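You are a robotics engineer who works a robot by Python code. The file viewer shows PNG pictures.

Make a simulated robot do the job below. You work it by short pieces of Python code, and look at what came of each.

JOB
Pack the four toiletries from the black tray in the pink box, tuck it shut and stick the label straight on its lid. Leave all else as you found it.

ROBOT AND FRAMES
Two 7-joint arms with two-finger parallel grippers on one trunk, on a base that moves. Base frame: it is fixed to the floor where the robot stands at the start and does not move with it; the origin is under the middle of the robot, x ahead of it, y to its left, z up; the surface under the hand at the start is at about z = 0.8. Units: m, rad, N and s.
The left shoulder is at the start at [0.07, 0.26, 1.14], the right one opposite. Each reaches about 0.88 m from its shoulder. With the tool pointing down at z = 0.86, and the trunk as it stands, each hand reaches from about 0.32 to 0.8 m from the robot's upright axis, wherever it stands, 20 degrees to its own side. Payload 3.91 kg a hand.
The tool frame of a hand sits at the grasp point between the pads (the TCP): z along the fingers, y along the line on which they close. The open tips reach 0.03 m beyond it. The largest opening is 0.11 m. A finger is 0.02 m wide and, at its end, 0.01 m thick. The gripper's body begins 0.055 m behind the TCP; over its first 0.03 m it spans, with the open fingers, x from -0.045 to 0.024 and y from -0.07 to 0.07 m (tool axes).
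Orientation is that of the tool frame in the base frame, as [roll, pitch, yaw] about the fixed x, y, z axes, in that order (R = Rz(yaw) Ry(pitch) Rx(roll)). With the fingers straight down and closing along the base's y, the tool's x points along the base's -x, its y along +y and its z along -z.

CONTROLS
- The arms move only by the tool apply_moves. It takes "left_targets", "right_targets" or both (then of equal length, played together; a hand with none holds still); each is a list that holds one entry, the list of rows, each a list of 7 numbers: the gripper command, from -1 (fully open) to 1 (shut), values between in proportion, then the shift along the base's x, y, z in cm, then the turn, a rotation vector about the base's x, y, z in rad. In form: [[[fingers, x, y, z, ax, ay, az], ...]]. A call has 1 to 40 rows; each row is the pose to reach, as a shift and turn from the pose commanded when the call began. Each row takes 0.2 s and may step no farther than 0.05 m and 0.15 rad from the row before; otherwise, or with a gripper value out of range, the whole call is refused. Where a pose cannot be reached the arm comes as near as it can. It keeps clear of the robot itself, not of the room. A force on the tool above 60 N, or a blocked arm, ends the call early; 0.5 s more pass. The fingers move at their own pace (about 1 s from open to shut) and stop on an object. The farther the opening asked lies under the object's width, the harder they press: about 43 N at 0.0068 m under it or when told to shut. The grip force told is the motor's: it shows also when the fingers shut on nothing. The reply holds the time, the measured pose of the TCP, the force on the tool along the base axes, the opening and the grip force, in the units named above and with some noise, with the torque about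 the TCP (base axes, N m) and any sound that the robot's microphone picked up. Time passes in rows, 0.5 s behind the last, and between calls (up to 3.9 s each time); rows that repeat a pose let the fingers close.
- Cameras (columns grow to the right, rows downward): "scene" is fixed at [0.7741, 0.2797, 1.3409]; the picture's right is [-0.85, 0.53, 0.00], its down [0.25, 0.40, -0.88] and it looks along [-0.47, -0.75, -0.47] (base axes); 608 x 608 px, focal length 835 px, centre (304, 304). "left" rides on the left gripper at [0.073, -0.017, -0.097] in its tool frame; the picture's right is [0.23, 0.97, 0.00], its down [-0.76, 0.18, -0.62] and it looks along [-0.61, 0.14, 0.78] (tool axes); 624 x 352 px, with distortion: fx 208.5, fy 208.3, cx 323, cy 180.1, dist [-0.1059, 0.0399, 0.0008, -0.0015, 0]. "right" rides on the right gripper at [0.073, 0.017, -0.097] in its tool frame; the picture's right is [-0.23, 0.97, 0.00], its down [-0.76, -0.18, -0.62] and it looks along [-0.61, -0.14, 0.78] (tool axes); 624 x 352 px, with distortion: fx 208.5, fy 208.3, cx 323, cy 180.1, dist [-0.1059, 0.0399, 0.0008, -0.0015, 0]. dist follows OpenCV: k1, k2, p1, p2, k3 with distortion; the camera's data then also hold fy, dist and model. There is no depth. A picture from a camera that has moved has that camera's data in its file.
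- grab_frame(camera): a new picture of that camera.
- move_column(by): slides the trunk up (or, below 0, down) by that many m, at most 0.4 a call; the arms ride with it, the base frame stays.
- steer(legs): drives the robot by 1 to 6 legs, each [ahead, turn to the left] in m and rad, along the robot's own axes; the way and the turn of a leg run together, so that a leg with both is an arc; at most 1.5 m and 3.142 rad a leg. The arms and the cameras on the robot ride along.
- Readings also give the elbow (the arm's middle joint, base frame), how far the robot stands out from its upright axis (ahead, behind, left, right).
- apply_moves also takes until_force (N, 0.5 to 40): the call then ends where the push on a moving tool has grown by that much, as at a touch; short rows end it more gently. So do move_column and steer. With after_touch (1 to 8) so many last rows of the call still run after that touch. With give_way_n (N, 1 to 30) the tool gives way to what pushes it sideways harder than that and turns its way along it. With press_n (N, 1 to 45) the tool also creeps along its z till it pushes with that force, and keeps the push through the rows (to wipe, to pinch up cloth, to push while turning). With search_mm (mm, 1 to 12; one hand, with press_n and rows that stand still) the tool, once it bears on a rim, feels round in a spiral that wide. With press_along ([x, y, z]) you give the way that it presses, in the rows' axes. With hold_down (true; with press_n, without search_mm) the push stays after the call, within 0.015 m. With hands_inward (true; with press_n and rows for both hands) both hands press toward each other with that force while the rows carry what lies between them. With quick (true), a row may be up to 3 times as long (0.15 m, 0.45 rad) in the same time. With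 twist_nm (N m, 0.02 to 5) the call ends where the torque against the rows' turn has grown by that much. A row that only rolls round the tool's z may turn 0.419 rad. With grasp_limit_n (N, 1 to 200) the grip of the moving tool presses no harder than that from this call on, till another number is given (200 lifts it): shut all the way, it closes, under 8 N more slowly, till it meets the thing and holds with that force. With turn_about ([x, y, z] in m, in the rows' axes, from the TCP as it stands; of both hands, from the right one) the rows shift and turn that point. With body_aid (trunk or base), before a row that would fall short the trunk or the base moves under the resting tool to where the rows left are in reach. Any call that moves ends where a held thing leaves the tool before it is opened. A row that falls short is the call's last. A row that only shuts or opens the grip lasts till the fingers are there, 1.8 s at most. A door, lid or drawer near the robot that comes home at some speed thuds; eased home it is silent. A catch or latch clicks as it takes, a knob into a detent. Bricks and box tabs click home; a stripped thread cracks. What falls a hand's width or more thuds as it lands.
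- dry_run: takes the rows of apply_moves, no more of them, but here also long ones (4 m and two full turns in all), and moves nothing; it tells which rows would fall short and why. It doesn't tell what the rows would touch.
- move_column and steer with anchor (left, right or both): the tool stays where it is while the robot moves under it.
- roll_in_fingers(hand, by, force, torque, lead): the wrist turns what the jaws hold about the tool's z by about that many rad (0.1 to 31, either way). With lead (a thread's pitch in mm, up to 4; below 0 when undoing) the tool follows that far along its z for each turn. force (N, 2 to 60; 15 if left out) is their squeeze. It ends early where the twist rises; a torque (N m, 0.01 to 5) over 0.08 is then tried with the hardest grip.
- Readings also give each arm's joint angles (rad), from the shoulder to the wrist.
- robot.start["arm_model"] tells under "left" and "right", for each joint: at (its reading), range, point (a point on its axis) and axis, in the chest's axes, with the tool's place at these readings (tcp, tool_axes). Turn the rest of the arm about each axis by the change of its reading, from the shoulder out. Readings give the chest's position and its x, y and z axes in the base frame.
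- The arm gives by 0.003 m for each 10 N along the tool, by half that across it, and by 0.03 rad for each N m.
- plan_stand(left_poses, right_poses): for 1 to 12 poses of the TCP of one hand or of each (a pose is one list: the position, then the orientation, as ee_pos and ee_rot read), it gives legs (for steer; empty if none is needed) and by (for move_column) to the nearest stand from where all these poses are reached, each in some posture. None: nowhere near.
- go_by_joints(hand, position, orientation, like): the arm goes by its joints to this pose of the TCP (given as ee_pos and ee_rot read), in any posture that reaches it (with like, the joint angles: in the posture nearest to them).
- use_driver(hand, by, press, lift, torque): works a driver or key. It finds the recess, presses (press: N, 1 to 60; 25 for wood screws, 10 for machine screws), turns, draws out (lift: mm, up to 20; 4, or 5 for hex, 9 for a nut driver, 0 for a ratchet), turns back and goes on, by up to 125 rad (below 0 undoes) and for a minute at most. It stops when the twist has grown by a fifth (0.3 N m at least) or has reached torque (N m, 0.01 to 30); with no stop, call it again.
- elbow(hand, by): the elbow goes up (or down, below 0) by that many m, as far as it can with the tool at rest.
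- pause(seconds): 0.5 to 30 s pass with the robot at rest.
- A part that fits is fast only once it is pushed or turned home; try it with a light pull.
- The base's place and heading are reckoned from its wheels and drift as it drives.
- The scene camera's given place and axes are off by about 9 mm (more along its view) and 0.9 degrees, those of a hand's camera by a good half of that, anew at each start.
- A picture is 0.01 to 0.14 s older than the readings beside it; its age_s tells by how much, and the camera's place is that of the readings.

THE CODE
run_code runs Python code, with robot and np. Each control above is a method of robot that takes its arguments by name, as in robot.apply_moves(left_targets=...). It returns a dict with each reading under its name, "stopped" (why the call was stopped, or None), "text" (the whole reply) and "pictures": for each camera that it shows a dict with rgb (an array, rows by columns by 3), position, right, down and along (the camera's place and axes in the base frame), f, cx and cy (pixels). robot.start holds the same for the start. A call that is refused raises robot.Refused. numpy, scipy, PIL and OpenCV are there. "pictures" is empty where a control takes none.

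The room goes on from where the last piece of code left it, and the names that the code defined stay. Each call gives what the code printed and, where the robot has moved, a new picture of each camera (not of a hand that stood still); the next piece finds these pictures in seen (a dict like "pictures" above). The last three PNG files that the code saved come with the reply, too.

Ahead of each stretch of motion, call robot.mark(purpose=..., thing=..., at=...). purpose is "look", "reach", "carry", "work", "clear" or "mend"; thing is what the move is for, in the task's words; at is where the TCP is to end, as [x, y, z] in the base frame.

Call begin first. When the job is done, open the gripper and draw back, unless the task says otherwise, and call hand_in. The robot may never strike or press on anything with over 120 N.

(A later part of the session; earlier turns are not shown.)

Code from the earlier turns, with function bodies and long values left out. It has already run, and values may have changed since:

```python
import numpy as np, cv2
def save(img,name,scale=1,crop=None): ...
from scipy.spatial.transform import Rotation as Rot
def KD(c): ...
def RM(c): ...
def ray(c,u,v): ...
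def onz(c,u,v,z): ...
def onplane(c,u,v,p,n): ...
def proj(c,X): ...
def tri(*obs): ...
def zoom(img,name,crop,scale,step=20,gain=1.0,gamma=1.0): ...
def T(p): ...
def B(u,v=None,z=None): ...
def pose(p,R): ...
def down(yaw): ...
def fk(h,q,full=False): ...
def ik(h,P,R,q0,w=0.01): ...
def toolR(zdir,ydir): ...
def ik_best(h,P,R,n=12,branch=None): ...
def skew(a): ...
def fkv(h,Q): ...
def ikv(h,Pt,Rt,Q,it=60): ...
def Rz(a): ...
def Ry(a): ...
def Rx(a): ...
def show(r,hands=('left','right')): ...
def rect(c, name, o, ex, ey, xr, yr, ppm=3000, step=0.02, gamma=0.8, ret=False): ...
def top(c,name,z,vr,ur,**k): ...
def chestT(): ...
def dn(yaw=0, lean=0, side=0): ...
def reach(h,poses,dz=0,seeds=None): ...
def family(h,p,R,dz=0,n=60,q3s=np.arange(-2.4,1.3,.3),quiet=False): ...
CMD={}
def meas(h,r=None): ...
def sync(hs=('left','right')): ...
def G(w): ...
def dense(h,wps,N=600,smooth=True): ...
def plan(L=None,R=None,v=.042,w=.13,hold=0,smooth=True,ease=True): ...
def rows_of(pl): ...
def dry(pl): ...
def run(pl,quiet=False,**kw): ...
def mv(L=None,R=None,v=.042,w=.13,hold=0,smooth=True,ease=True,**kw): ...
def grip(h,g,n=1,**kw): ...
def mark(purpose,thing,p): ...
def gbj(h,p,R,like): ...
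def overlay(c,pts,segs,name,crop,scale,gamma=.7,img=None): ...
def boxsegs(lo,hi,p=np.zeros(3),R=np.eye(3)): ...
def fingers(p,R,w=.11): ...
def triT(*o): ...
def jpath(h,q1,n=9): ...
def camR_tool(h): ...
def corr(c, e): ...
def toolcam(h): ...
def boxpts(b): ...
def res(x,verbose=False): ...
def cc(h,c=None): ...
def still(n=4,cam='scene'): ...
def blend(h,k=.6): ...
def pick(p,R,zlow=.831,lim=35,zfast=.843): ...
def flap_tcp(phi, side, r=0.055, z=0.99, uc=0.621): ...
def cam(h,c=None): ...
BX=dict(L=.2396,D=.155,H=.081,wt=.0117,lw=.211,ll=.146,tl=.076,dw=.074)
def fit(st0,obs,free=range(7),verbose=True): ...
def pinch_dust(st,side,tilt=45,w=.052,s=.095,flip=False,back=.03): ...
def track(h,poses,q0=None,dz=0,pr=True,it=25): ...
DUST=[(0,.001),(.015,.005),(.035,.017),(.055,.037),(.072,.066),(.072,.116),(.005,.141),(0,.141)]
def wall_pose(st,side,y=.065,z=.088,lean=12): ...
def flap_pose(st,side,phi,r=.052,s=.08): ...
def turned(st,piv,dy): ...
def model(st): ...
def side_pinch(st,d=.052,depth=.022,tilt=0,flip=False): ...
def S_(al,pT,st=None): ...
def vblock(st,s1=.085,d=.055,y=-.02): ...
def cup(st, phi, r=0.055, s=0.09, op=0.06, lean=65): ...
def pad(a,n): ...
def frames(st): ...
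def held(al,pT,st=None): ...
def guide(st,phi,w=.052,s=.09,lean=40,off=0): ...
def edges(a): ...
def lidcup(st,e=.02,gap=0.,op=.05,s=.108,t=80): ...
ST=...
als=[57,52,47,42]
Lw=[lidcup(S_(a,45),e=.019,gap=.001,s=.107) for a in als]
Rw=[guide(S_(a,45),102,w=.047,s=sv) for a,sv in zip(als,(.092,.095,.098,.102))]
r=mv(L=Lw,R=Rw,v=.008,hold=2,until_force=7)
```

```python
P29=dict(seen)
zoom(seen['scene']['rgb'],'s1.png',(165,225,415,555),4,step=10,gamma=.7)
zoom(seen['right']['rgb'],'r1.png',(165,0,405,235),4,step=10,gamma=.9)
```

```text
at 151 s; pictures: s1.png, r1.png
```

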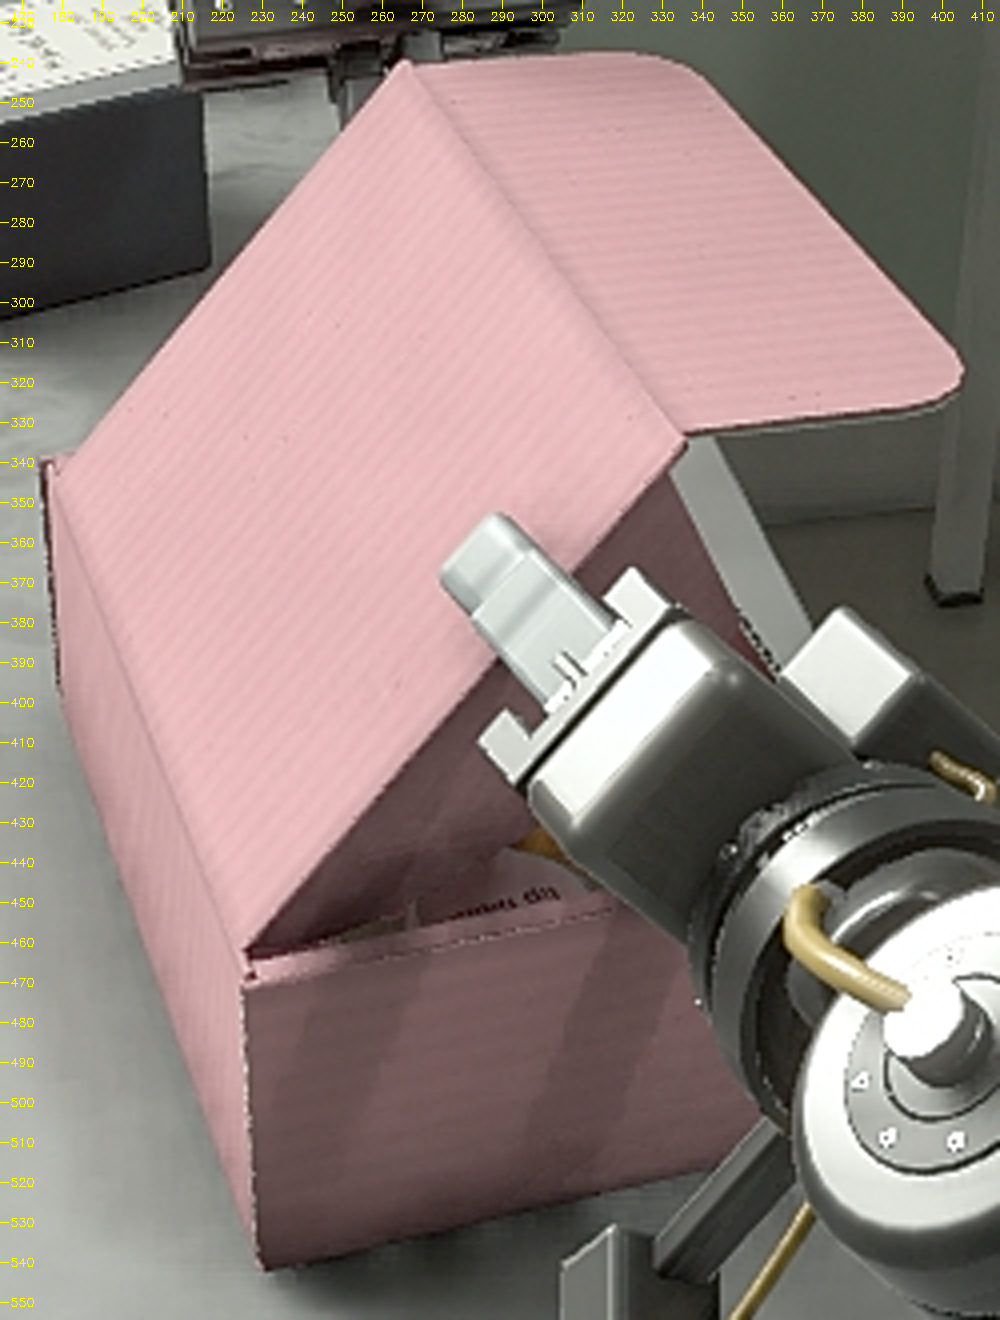

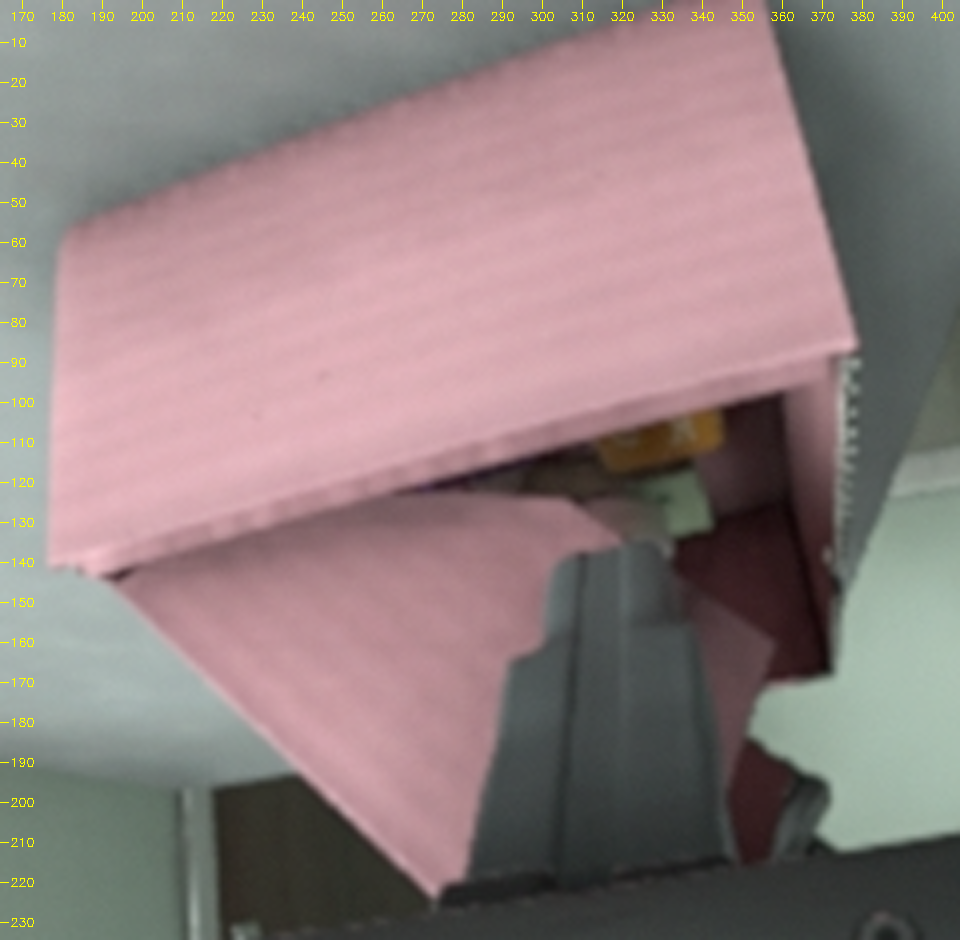

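```python
ST=fit([.52,-.168,7,46,110,102,44],[(cam('scene'),dict(BLb=(230.5,542),BLt=(224.5,471),BRt=(174,339),lidR=(266,241),lidL=(336,335),hL=(226,461),mL=(390,327),mR=(321,238))),
  (cam('right'),dict(BRb=(180.5,57),FRt=(379,85),BRt=(176.5,140.5),hR=(192.5,144.5),dRd=(307,125),dRu=(358,160)))],free=[0,1,2,3,5,6])
W,lid,dust,tuck=frames(ST)
print([round(dust(-1,w,s)[2]-.8825,4) for w,s in DUST])
p,R=meas('left');tip=p+R@[0,0,.03];o=lid(0,0);print('left tips in lid s,y,n',[(tip-o)@(lid(*e)-o) for e in ((1,0,0),(0,1,0),(0,0,1))])
overlay(cam('scene'),[],model(ST)[1],'s1.png',(165,225,415,555),3)
```

```text
{'BLb': [0.4, 1.4], 'BLt': [2.7, 0.6], 'BRt': [0.0, -0.5], 'lidR': [-1.0, 2.0], 'lidL': [-2.1, 1.3], 'hL': [-2.2, 0.5], 'mL': [0.9, 0.5], 'mR': [-8.8, -0.6]}
{'BRb': [-0.2, -3.4], 'FRt': [2.0, -3.6], 'BRt': [0.9, -1.2], 'hR': [0.0, 0.6], 'dRd': [-0.1, 0.6], 'dRu': [-0.7, -0.9]}
u,v,yaw,alpha,phiL,phiR,phiT [  0.5188  -0.1695   6.8826  46.5454 110.     105.1026  47.5221]
[np.float64(0.0007), np.float64(-0.0063), np.float64(-0.0109), np.float64(-0.0097), np.float64(0.0001), np.float64(0.0364), np.float64(0.099), np.float64(0.1024)]
left tips in lid s,y,n [np.float64(0.09625437560317988), np.float64(0.08414119705434685), np.float64(0.020624513167395928)]
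at 151 s; pictures: s1.png
```

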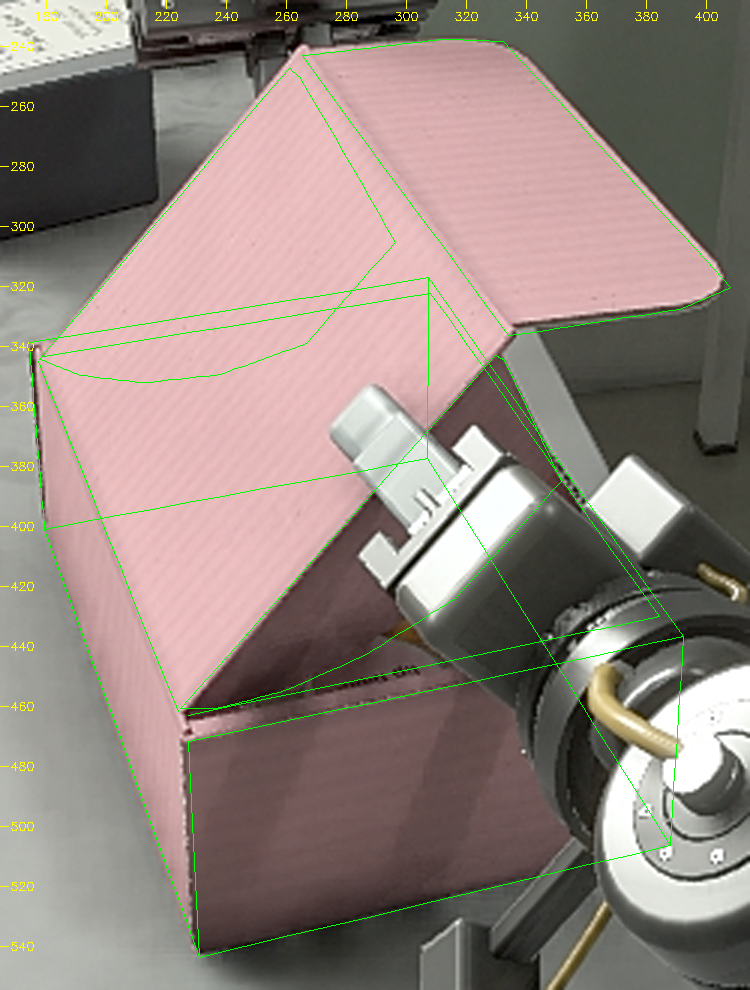

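```python
def vfront(st,op,tilt,d=.052,y=-.005,off=0.):
    W,lid,dust,tuck=frames(st);R=dn(90+st[2],0,-tilt);c=tuck(d,y,.0017+off)   # tool +y points to the robot
    return c+R@np.array([0,-op/2,-.03]),R
def vb(st,s1=.087,d=.052,y=-.005):
    p,R,w=vblock(st,s1,d,y);return p,R,w
for a,f in ((42,100),(39,104),(31,108),(21,106)):
    p,R,w=vb(S_(a,f));print(a,f,p,'tilt',np.degrees(np.arcsin(np.hypot(*R[:2,2]))).round(1),round(w,4))
v0=vfront(ST,.076,8,off=.012);print(v0[0])
p,RR=CMD['right']
Rw=[(p+[0,-.035,.018],RR,1.),((.49,-.335,1.02),dn(95,25,-3),G(.076)),((.475,-.26,1.055),dn(97,8,-7)),(v0[0]+[0,-.01,.015],v0[1]),v0]
track('right',[w[:2] for w in Rw]+[vb(S_(a,f))[:2] for a,f in ((42,100),(31,108),(21,106))])
pl=plan(R=Rw,v=.03);dry(pl)
mark('reach','tuck flap of the pink box',v0[0])
r=run(pl);blend('right',.5);show(r,('left',))
```

```text
42 100 [ 0.4939 -0.1775  0.9698] tilt 3.0 0.0749
39 104 [ 0.4903 -0.1779  0.9634] tilt 7.7 0.0719
31 108 [ 0.4811 -0.1791  0.947 ] tilt 17.3 0.0689
21 106 [ 0.4712 -0.1803  0.9262] tilt 26.5 0.0704
[ 0.4765 -0.1796  1.0374]
   [ 0.503 -0.331  0.951] [ 1.37  0.9  -1.77  2.11 -0.65 -0.07  1.2 ] err 0.000 mg 0.40 elb [ 0.46 -0.72  1.22]
   [ 0.49  -0.335  1.02 ] [ 1.71  0.76 -1.84  2.29 -0.94 -0.11  1.6 ] err 0.000 mg 0.23 elb [ 0.5  -0.68  1.31]
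   [ 0.475 -0.26   1.055] [ 2.    0.25 -1.99  2.22 -1.   -0.01  2.  ] err 0.000 mg 0.29 elb [ 0.51 -0.5   1.42]
   [ 0.476 -0.19   1.052] [ 2.04 -0.04 -2.02  1.98 -1.03  0.13  2.05] err 0.000 mg 0.36 elb [ 0.49 -0.39  1.44]
   [ 0.476 -0.18   1.037] [ 2.   -0.07 -2.03  1.94 -1.03  0.11  2.05] err 0.000 mg 0.33 elb [ 0.49 -0.38  1.42]
   [ 0.494 -0.178  0.97 ] [ 1.81 -0.06 -2.07  1.78 -1.04  0.09  1.88] err 0.000 mg 0.34 elb [ 0.51 -0.38  1.35]
   [ 0.481 -0.179  0.947] [ 1.77 -0.14 -2.1   1.92 -1.13 -0.26  2.1 ] err 0.000 mg 0.26 elb [ 0.51 -0.35  1.33]
   [ 0.471 -0.18   0.926] [ 1.71 -0.25 -2.17  1.97 -1.23 -0.46  2.29] err 0.000 mg 0.15 elb [ 0.49 -0.32  1.31]
dry 12 rows: every row is in reach
t 154.4 stopped: None
  right T [ 0.4765 -0.1792  1.0359] rot [-3.002, 0.002, -1.797] F [-0.   0.1  0.5] tq [-0.02, 0.0, -0.04] open 0.0764 gf 0.1 q [ 1.89 -0.03 -1.89  1.92 -1.21  0.06  2.01]
  > right joints allow a turn about the tool's z of: [1.047, -5.061]
   err right [-0.   0.4 -1.5] 0.002
t 154.4 stopped: None
  left T [ 0.4991 -0.0566  0.9415] rot [1.723, 0.716, -0.06] F [-0.1  2.   2.5] tq [-0.03, 0.02, -0.01] open 0.0498 gf 0.4 q [ 1.    0.79 -1.69  1.61 -0.02  0.68  0.06]
  > right joints allow a turn about the tool's z of: [1.047, -5.061]
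at 154 s; pictures: scene, right
```

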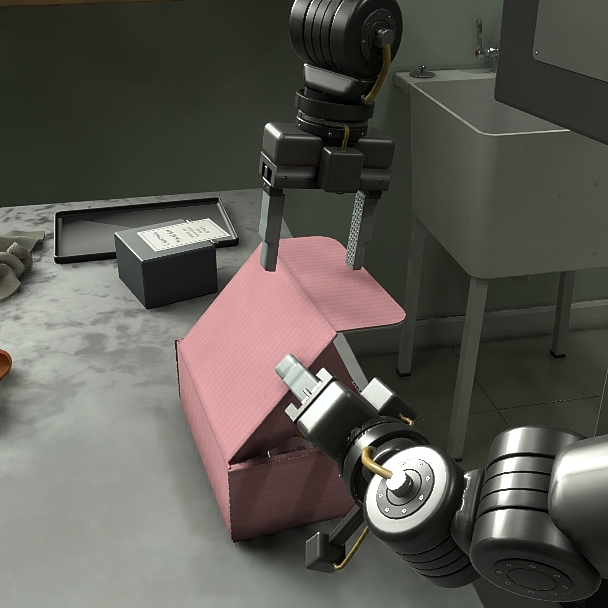

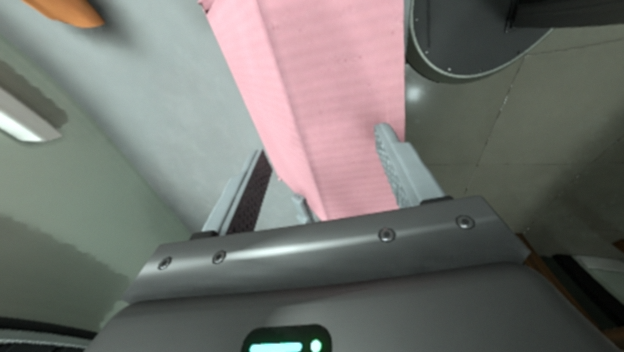

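```python
from scipy.optimize import brentq
def vop(st,op,d=.052,y=-.005):
    s1=brentq(lambda s:vblock(st,s,d,y)[2]-op,.02,.125);p,R,w=vblock(st,s1,d,y);return p,R
Rw=[vfront(S_(46.5,f),.076,t) for f,t in ((48,8),(62,7),(76,6),(90,4))]+[vop(S_(a,f),.076) for a,f in ((44,98),(40,101))]
for w in Rw: print(w[0],w[1][:,2])
mark('work','tuck flap of the pink box',Rw[-1][0])
r=mv(R=Rw,v=.008,hold=2,until_force=9);show(r,('left',))
print([l for l in r['text'].split('\n') if 'mean' in l])
```

```text
[ 0.4766 -0.1796  1.0248] [ 0.1382  0.0167 -0.9903]
[ 0.4786 -0.1794  1.0116] [ 0.121   0.0146 -0.9925]
[ 0.4837 -0.1787  0.9992] [ 0.1038  0.0125 -0.9945]
[ 0.492  -0.1777  0.9875] [ 0.0693  0.0084 -0.9976]
[ 0.4964 -0.1772  0.9741] [ 0.0074  0.0009 -1.    ]
[ 0.4929 -0.1776  0.9652] [ 0.0699  0.0084 -0.9975]
t 158.2 stopped: None
  right T [ 0.4919 -0.1763  0.9684] rot [-3.068, -0.002, -1.796] F [ 0.2 -1.2  4.3] tq [-0.05, -0.12, -0.03] open 0.0764 gf 1.4 q [ 1.75 -0.04 -1.99  1.78 -1.14  0.03  1.87]
  > right joints allow a turn about the tool's z of: [1.222, -5.061]
   err right [-1.   1.3  3.2] 0.004
t 158.2 stopped: None
  left T [ 0.4985 -0.0571  0.9413] rot [1.727, 0.715, -0.059] F [-0.4  0.6 -1.7] tq [0.04, -0.02, -0.03] open 0.05 gf 0.5 q [ 1.    0.79 -1.69  1.61 -0.02  0.68  0.06]
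  > right joints allow a turn about the tool's z of: [1.222, -5.061]
['left_mean force: [-0.53, 0.71, -1.38]', 'right_mean force: [-1.27, -1.27, 4.74]']
at 158 s; pictures: scene, right
```

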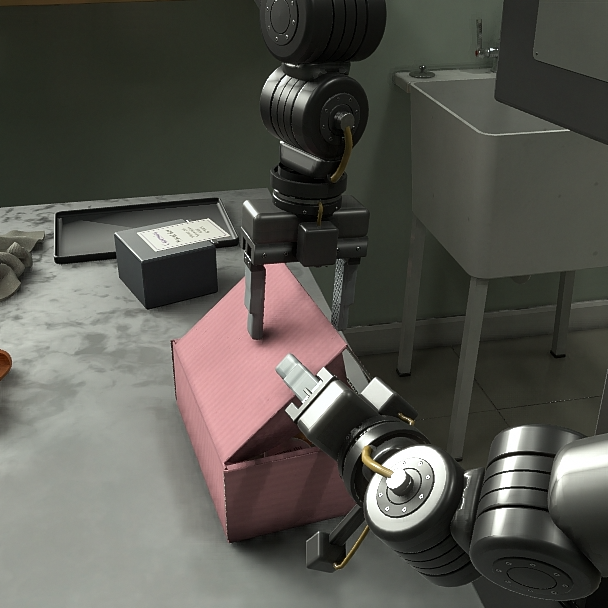

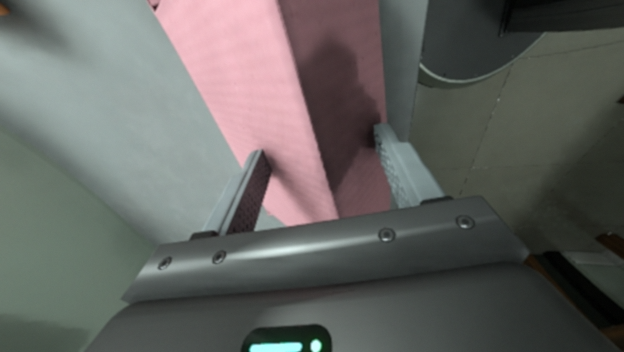

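```python
p,RL=CMD['left'];Rpk=dn(-83,65);ppk=np.array([.395,.035,.955])
Lw=[(p+[-.004,.05,.002],RL,G(.05)),((.45,.025,.95),Rot.from_rotvec(.5*Rot.from_matrix(Rpk@RL.T).as_rotvec()).as_matrix()@RL,G(.09)),(ppk,Rpk)]
track('left',[w[:2] for w in Lw])
mark('clear','lid of the pink box',ppk)
r=mv(L=Lw,v=.022);blend('left',.5);show(r,('right',))
```

```text
[ 0.494 -0.006  0.943] [ 1.    0.86 -1.67  1.57 -0.05  0.8   0.05] err 0.000 mg 0.90 elb [0.23 0.32 1.13]
   [0.45  0.025 0.95 ] [ 1.04  1.02 -1.64  1.76 -0.25  0.65  0.38] err 0.000 mg 0.75 elb [0.19 0.35 1.16]
   [0.395 0.035 0.955] [ 1.08  1.13 -1.62  1.95 -0.45  0.53  0.74] err 0.000 mg 0.57 elb [0.16 0.37 1.19]
t 160.9 stopped: None
  left T [0.3952 0.033  0.9554] rot [3.126, 1.131, 1.328] F [-0.3 -0.9  1. ] tq [-0.01, 0.0, -0.01] open 0.0897 gf 0.1 q [ 1.15  1.13 -1.71  1.96 -0.4   0.53  0.76]
  > left joints allow a turn about the tool's z of: [3.84, -2.269]
   err left [ 0.2 -2.   0.4] 0.008
t 160.9 stopped: None
  right T [ 0.4916 -0.1763  0.9681] rot [-3.072, 0.001, -1.797] F [-2.  -0.7  3.2] tq [0.0, -0.04, 0.0] open 0.0764 gf 2.3 q [ 1.76 -0.04 -1.99  1.78 -1.14  0.03  1.87]
  > left joints allow a turn about the tool's z of: [3.84, -2.269]
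at 161 s; pictures: scene, left
```

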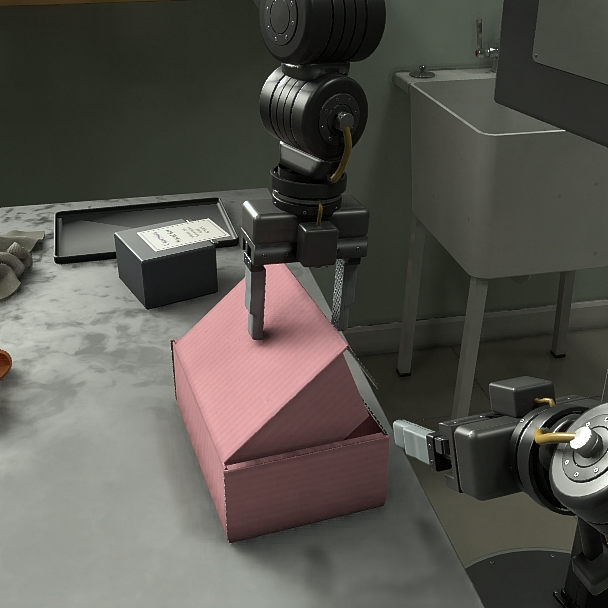

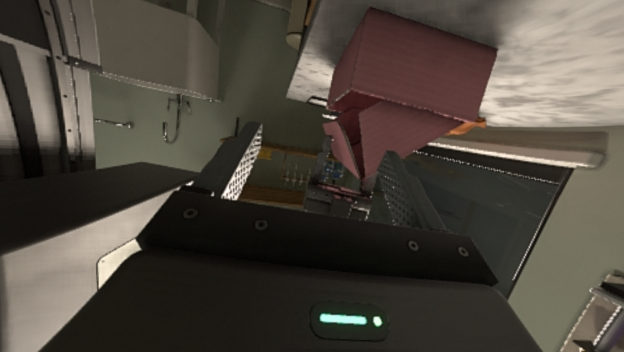

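```python
P30=dict(seen)
zoom(seen['scene']['rgb'],'s1.png',(165,250,405,555),4,step=10,gamma=.7)
zoom(seen['left']['rgb'],'l1.png',(305,0,505,210),5,step=10,gamma=.6)
```

```text
at 161 s; pictures: s1.png, l1.png
```

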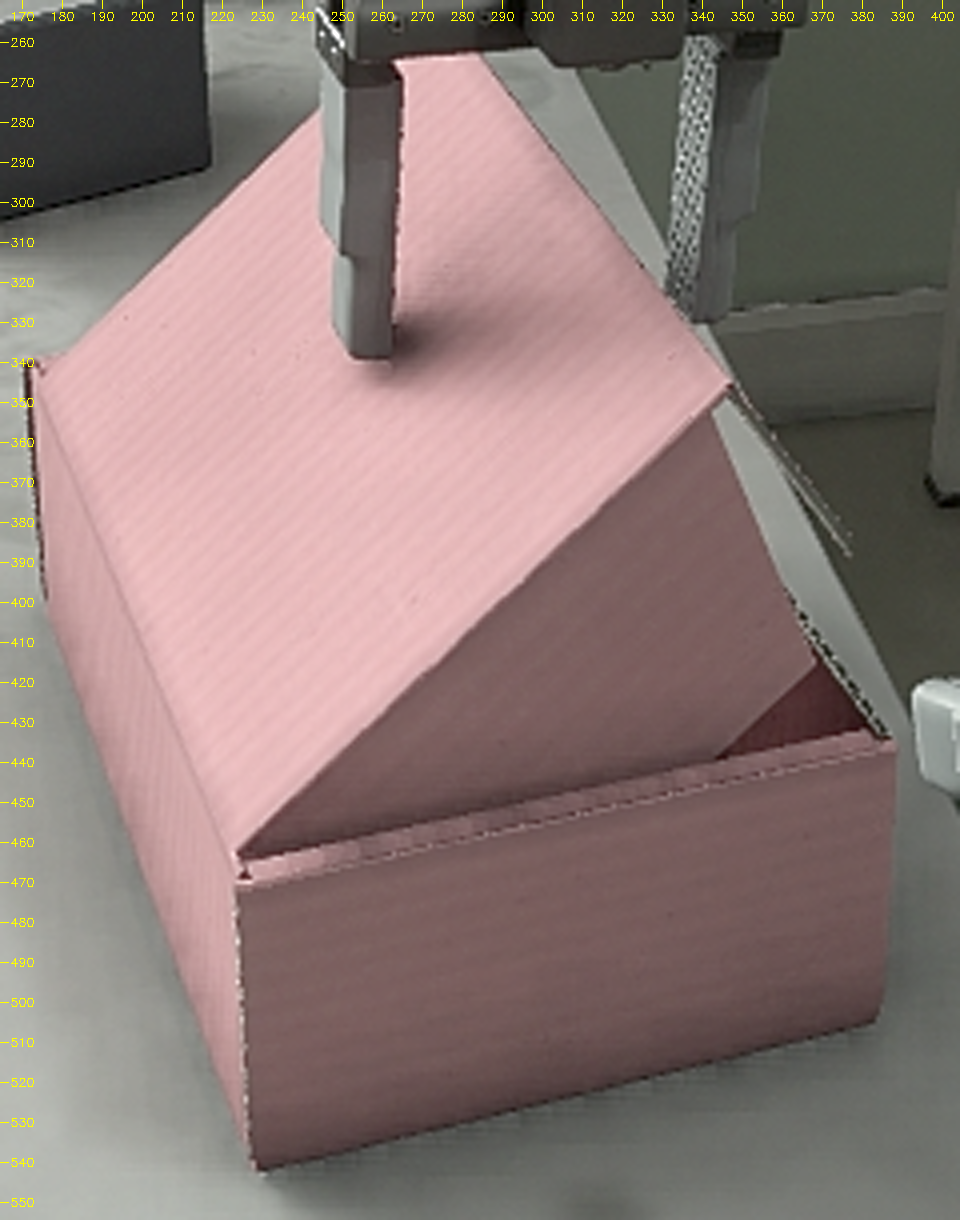

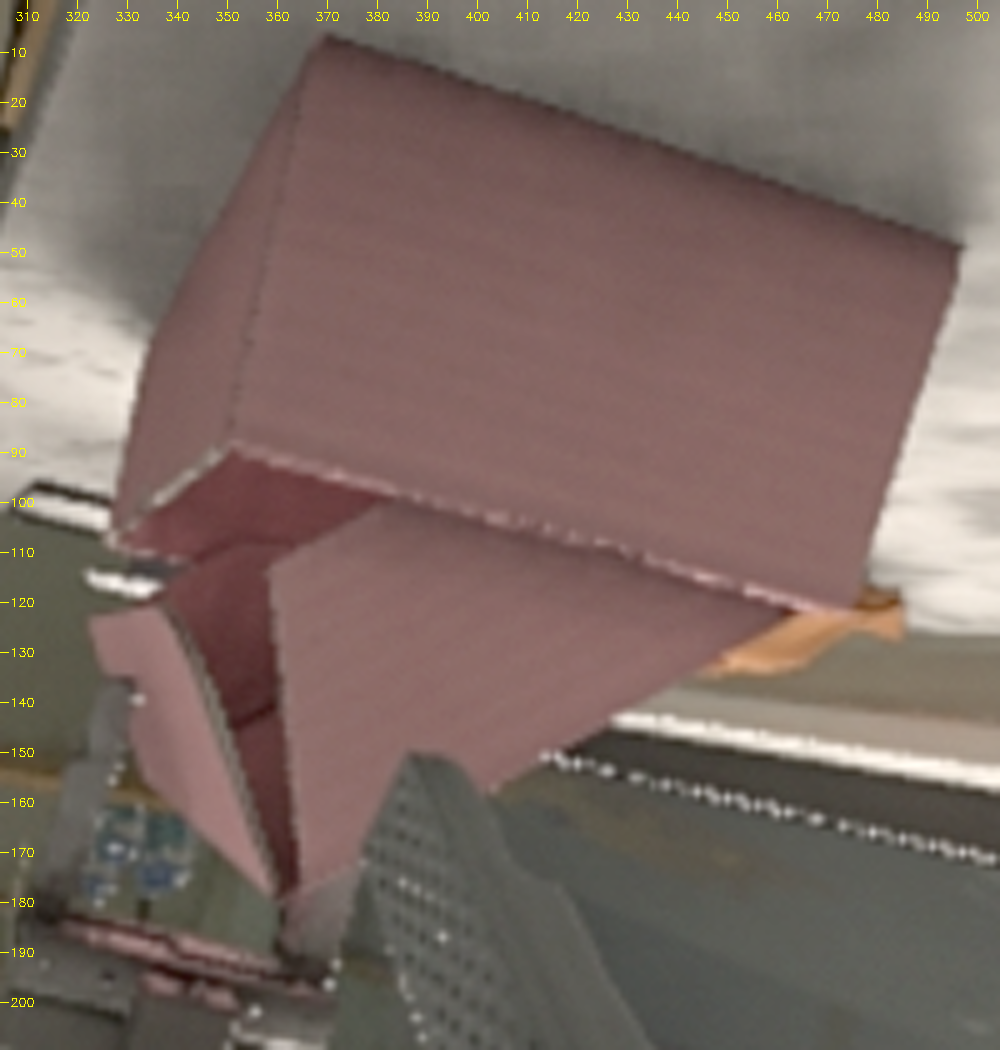

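```python
def contacts(st,op):
    W,lid,dust,tuck=frames(st);p,R=meas('right');a=p+R@[0,-op/2,.03];b=p+R@[0,op/2,.03]
    o=lid(0,0);print('rear tip s,y,n',np.round([(a-o)@(lid(*e)-o) for e in ((1,0,0),(0,1,0),(0,0,1))],4))
    o=tuck(0,0);print('front tip d,y,n',np.round([(b-o)@(tuck(*e)-o) for e in ((1,0,0),(0,1,0),(0,0,1))],4))
    t=tuck(BX['tl'],0,.0015);o=W((-BX['D']/2+.003,0,BX['H']));print('tuck tip inside the wall / over its top',round((t-o)@(W((1,0,0))-W((0,0,0))),4),round(t[2]-o[2],4),'radius',round(np.linalg.norm(t-lid(0,0)),4),'wall',round(np.linalg.norm(o-lid(0,0)),4))
ST=fit([.521,-.169,7,41,90,90,97],[(cam('scene'),dict(BLb=(229,542),BLt=(223.5,470.5),BRt=(171,339.5),FLb=(384,504),FLt=(388.5,435.5),lidL=(347,346),dLu=(368.5,415),tL=(376.5,387))),
  (cam('left'),dict(FLb=(369.5,6),BLb=(497,48.5),FLt=(350.5,88),BLt=(476,121.5),FRt=(326.5,107.5),lidL=(361,181),dLu=(358,113),tL=(336.5,120.5),tR=(322,124)))],free=[0,1,2,3,6])
contacts(ST,.0764)
overlay(cam('scene'),[],model(ST)[1]+fingers(*meas('right'),w=.0764),'s1.png',(165,250,405,555),4)
overlay(cam('left'),[],model(ST)[1]+fingers(*meas('right'),w=.0764),'l1.png',(305,0,505,210),5,gamma=.6)
```

```text
{'BLb': [-1.3, 0.2], 'BLt': [0.3, -0.0], 'BRt': [-0.5, -1.5], 'FLb': [0.2, 0.7], 'FLt': [-0.1, -0.3], 'lidL': [-5.0, -0.9], 'dLu': [-5.0, -2.1], 'tL': [4.3, 1.5]}
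{'FLb': [-3.0, -4.8], 'BLb': [1.7, -3.7], 'FLt': [-1.7, -2.4], 'BLt': [-1.9, -1.6], 'FRt': [-1.5, 0.1], 'lidL': [0.7, -3.7], 'dLu': [0.8, -2.9], 'tL': [0.4, 0.4], 'tR': [0.2, 0.0]}
u,v,yaw,alpha,phiL,phiR,phiT [ 0.5221 -0.1718  7.1444 40.1531 90.     90.     94.1944]
rear tip s,y,n [ 0.0893 -0.0008 -0.001 ]
front tip d,y,n [ 0.0523 -0.0005  0.0005]
tuck tip inside the wall / over its top -0.0053 0.0369 radius 0.1611 wall 0.1515
at 161 s; pictures: s1.png, l1.png
```

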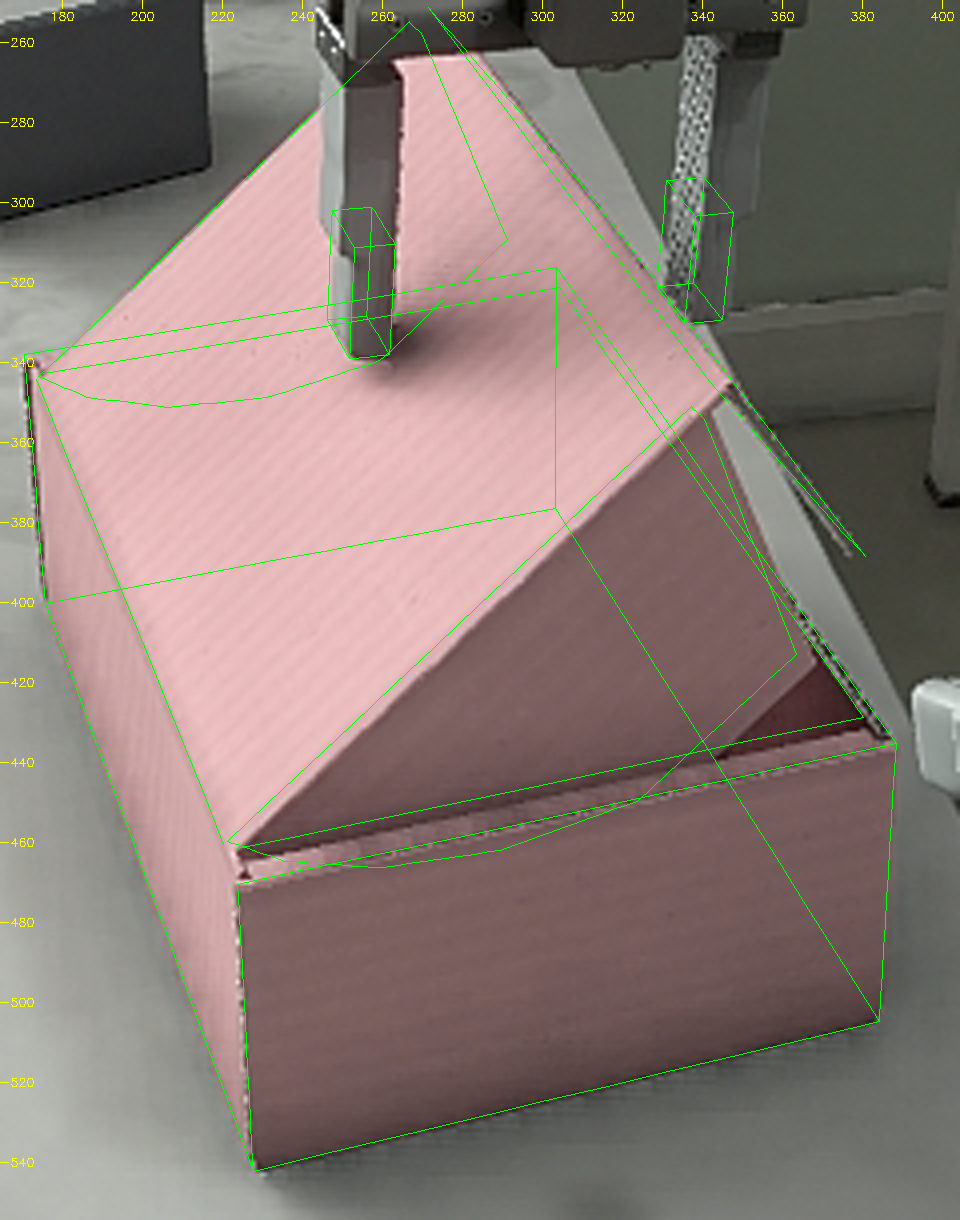

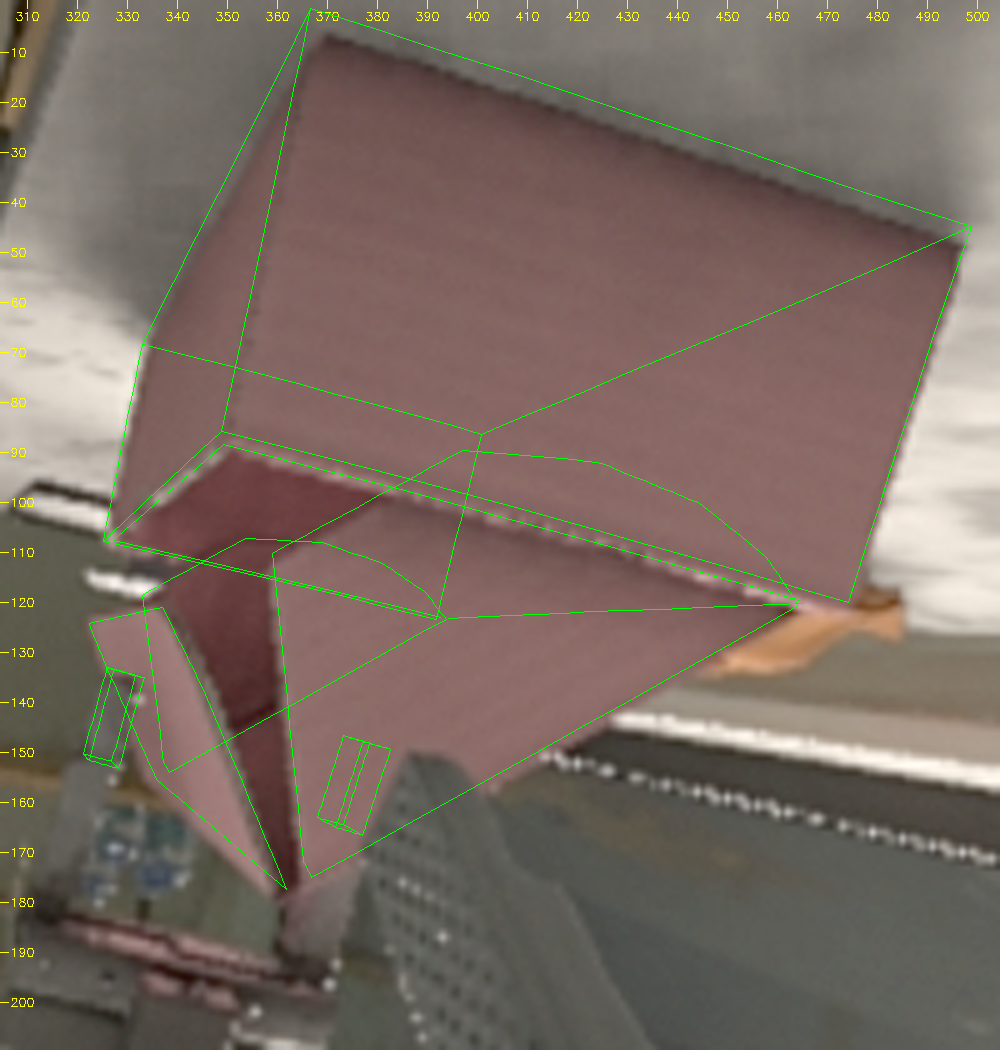

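```python
BX.update(ll=.150,hs=0.,hz=.083,tl=.072)
ST=fit(ST,[(cam('scene'),dict(BLb=(229,542),BLt=(223.5,470.5),BRt=(171,339.5),FLb=(384,504),FLt=(388.5,435.5),lidL=(347,346),tL=(376.5,387),hL=(224.5,461.5))),
  (cam('left'),dict(FLt=(350.5,88),BLt=(476,121.5),FRt=(326.5,107.5),lidL=(361,181),tL=(336.5,120.5),tR=(322,124)))],free=[0,1,2,3,6])
contacts(ST,.0764)
W,lid,dust,tuck=frames(ST);p,R=meas('right');a=p+R@[0,-.0382,.03];b=p+R@[0,.0382,.03]
def incoords(x,F): o=F(0,0);return np.array([(x-o)@(F(*e)-o) for e in ((1,0,0),(0,1,0),(0,0,1))])
ca=incoords(a,lid);cb=incoords(b,tuck)
def vstick(st,ca_=None,cb_=None):
    W,lid,dust,tuck=frames(st);a=lid(*(ca if ca_ is None else ca_));b=tuck(*(cb if cb_ is None else cb_));yy=b-a;w=np.linalg.norm(yy);yy/=w
    x=-(lid(0,1)-lid(0,0));x=x-yy*(x@yy);x/=np.linalg.norm(x);z=np.cross(x,yy);return (a+b)/2-.03*z,np.stack([x,yy,z],1),w
off=CMD['right'][0]-vstick(ST)[0];print('offset',off)
for a_,f in ((38,108),(33,108),(22,107)): print(a_,f,vstick(S_(a_,f)))
```

```text
{'BLb': [-1.2, 1.2], 'BLt': [0.4, 0.9], 'BRt': [-1.2, -0.7], 'FLb': [0.3, 1.2], 'FLt': [0.0, 0.3], 'lidL': [-1.2, -2.5], 'tL': [4.6, 1.4], 'hL': [-3.0, -0.8]}
{'FLt': [-1.4, -2.5], 'BLt': [-0.9, -1.6], 'FRt': [-1.0, 0.2], 'lidL': [-1.8, -2.8], 'tL': [0.5, 0.8], 'tR': [0.5, 0.4]}
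u,v,yaw,alpha,phiL,phiR,phiT [ 0.5225 -0.1707  7.3362 39.873  90.     90.     96.4529]
rear tip s,y,n [ 0.0887 -0.0019 -0.0013]
front tip d,y,n [ 0.052  -0.0013 -0.0004]
tuck tip inside the wall / over its top -0.0055 0.0374 radius 0.1603 wall 0.1505
offset [ 0.0013 -0.0013 -0.0029]
38 108 (array([ 0.4912, -0.1763,  0.962 ]), array([[ 0.12  , -0.9763,  0.18  ],
       [-0.9928, -0.1178,  0.0232],
       [-0.0014, -0.1815, -0.9834]]), np.float64(0.06766300302987138))
33 108 (array([ 0.4848, -0.1772,  0.9523]), array([[ 0.1202, -0.9569,  0.2643],
       [-0.9928, -0.1153,  0.034 ],
       [-0.0021, -0.2665, -0.9638]]), np.float64(0.06766300302987142))
22 107 (array([ 0.4735, -0.1786,  0.9293]), array([[ 0.1207, -0.8919,  0.4359],
       [-0.9927, -0.107 ,  0.0561],
       [-0.0034, -0.4395, -0.8982]]), np.float64(0.06844684471630018))
at 161 s; pictures: none, as the robot has not moved
```

```python
off=np.array([.0008,-.001,-.002])
Rw=[(vstick(S_(a_,f))[0]+off,vstick(S_(a_,f))[1],G(.067)) for a_,f in ((39.5,108),(36.5,108),(33,108))]
mark('work','tuck flap of the pink box',Rw[-1][0])
r=mv(R=Rw,v=.005,w=.05,hold=2,until_force=9)
P31={'left':robot.grab_frame(camera='left')['pictures']['left'],'scene':robot.grab_frame(camera='scene')['pictures']['scene']}
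zoom(P31['scene']['rgb'],'s1.png',(165,250,405,555),4,step=10,gamma=.7)
zoom(P31['left']['rgb'],'l1.png',(305,70,425,190),8,step=10,gamma=.6)
```

```text
t 163.0 stopped: None
  right T [ 0.4841 -0.1776  0.9523] rot [-2.868, -0.003, -1.799] F [-1.   0.8  2.2] tq [0.02, 0.05, 0.04] open 0.0667 gf 1.8 q [ 1.74 -0.11 -2.04  1.89 -1.18 -0.22  2.05]
  > right joints allow a turn about the tool's z of: [0.873, -4.538]
   err right [-1.5  0.5  2. ] 0.007
at 163 s; pictures: scene, right, s1.png, l1.png
```

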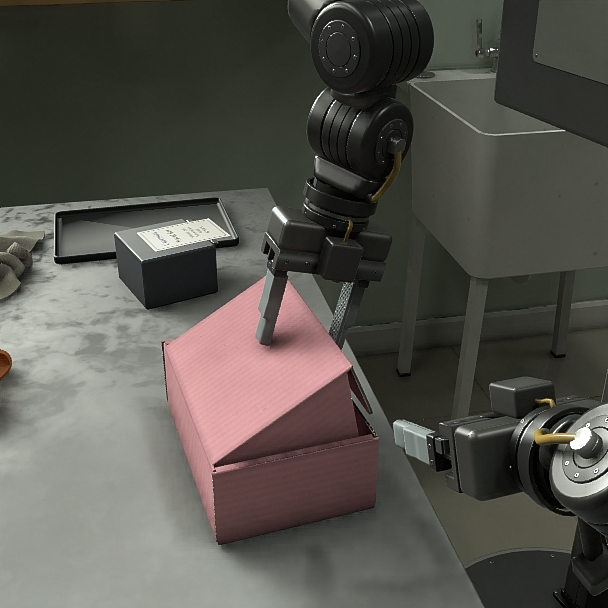

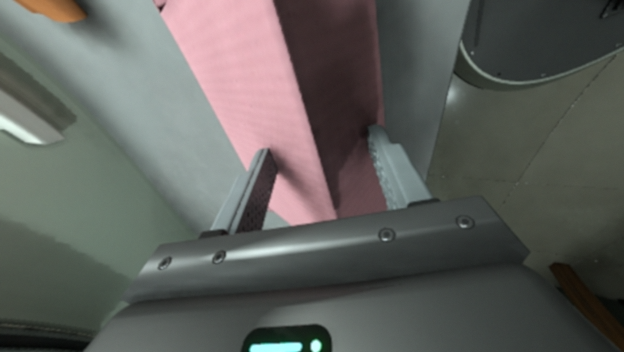

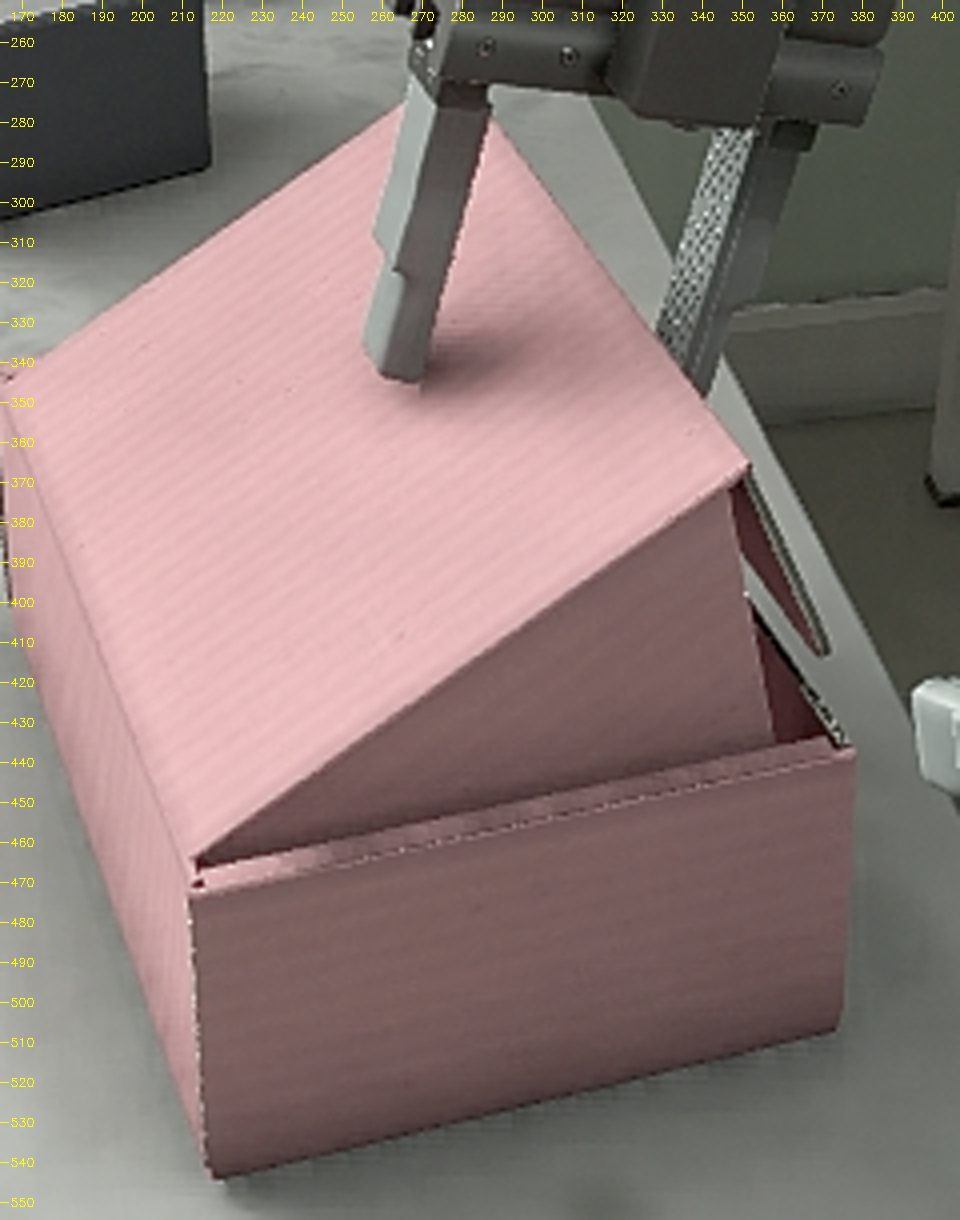

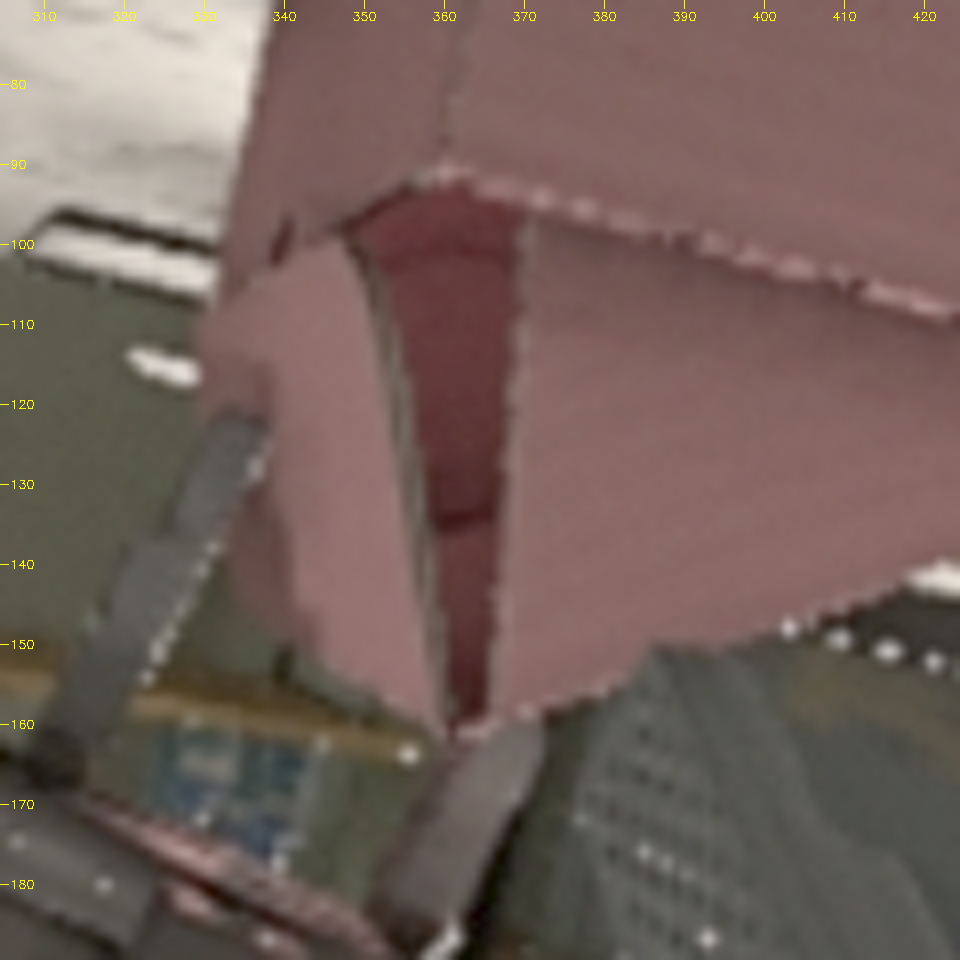

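```python
ST2=fit([.531,-.17,7.3,32,90,90,98],[(cam('scene',P31['scene']),dict(BLb=(217.5,544),BLt=(212,473),FLb=(374,506.5),FLt=(378.5,437.5),lidL=(351,367),tL=(370.5,412),hL=(213.5,463.5))),
  (cam('left',P31['left']),dict(FLt=(360,90),lidL=(361,162),tL=(346.5,99),tR=(329,110.5)))],free=[0,1,2,3,6])
contacts(ST2,.0667)
overlay(cam('scene',P31['scene']),[],model(ST2)[1]+fingers(*meas('right'),w=.0667),'s1.png',(300,310,400,450),8)
```

```text
{'BLb': [-0.5, 1.3], 'BLt': [0.5, 0.4], 'FLb': [0.4, 0.4], 'FLt': [-0.4, -0.2], 'lidL': [-1.3, -4.4], 'tL': [2.1, 1.4], 'hL': [-3.3, -0.9]}
{'FLt': [-1.8, -2.1], 'lidL': [-1.4, -1.6], 'tL': [1.0, 0.2], 'tR': [-0.2, 1.3]}
u,v,yaw,alpha,phiL,phiR,phiT [ 0.5328 -0.1702  7.4641 30.1293 90.     90.     97.057 ]
rear tip s,y,n [ 0.0984 -0.0016 -0.0001]
front tip d,y,n [ 0.048  -0.0009  0.0008]
tuck tip inside the wall / over its top -0.0088 0.0101 radius 0.1596 wall 0.1505
at 163 s; pictures: s1.png
```

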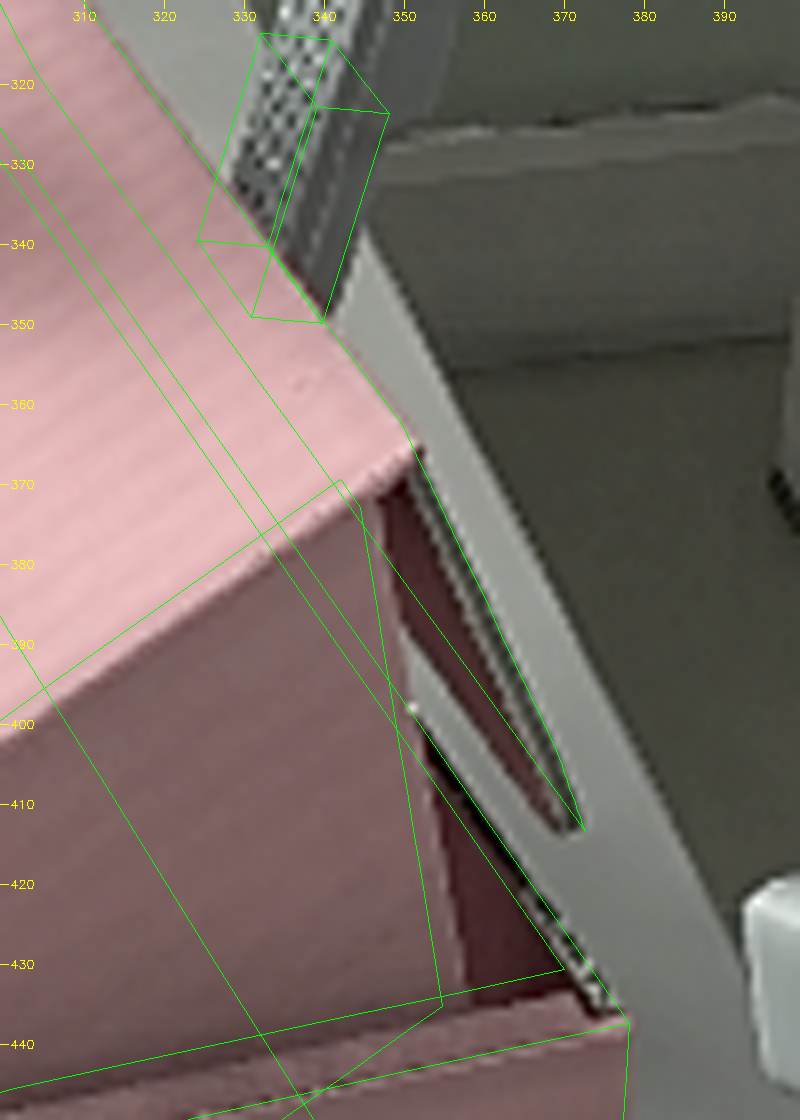

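```python
ST=ST2.copy();W,lid,dust,tuck=frames(ST)
Rb_=dn(-90+ST[2],25);tipb=W((.0775+.0105,.035,.058));pb_=tipb-.03*Rb_[:,2];eu=W((1,0,0))-W((0,0,0));print(pb_)
Lw=[((.50,.03,.985),dn(-83,50),1.),(pb_+eu*.016+[0,.06,.07],dn(-83,32)),(pb_+eu*.014+[0,.008,.016],Rb_),(pb_+eu*.004,Rb_)]
track('left',[w[:2] for w in Lw])
pl=plan(L=Lw,v=.035);dry(pl)
mark('reach','back wall of the pink box, to brace it',pb_)
r=run(pl);blend('left',.6);show(r,('right',))
```

```text
[ 0.6138 -0.1115  0.8852]
   [0.5   0.03  0.985] [ 1.4   0.9  -1.69  1.76 -0.7   0.45  0.89] err 0.000 mg 0.75 elb [0.26 0.33 1.22]
   [ 0.63  -0.049  0.955] [ 1.53  0.37 -1.84  1.25 -0.85  0.41  0.92] err 0.000 mg 0.61 elb [0.4  0.19 1.25]
   [ 0.628 -0.102  0.901] [ 1.47  0.2  -1.89  1.17 -0.85  0.29  0.99] err 0.000 mg 0.60 elb [0.42 0.13 1.23]
   [ 0.618 -0.111  0.885] [ 1.44  0.2  -1.89  1.19 -0.84  0.25  1.  ] err 0.000 mg 0.60 elb [0.42 0.13 1.21]
dry 13 rows: every row is in reach
t 166.1 stopped: None
  left T [ 0.6177 -0.1105  0.8871] rot [3.139, 0.441, 1.35] F [-0.  -0.2  0.3] tq [-0.02, 0.01, 0.01] open 0.0 gf 25.6 q [ 1.42  0.21 -1.86  1.18 -0.86  0.24  0.97]
  > left joints allow a turn about the tool's z of: [4.363, -2.443]
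   err left [-0.1  0.5  1.9] 0.006
t 166.1 stopped: None
  right T [ 0.4838 -0.1776  0.9521] rot [-2.868, -0.003, -1.799] F [-1.  -0.9  2.5] tq [-0.02, 0.04, 0.0] open 0.0667 gf 1.7 q [ 1.74 -0.11 -2.04  1.89 -1.18 -0.23  2.05]
  > left joints allow a turn about the tool's z of: [4.363, -2.443]
at 166 s; pictures: scene, left
```

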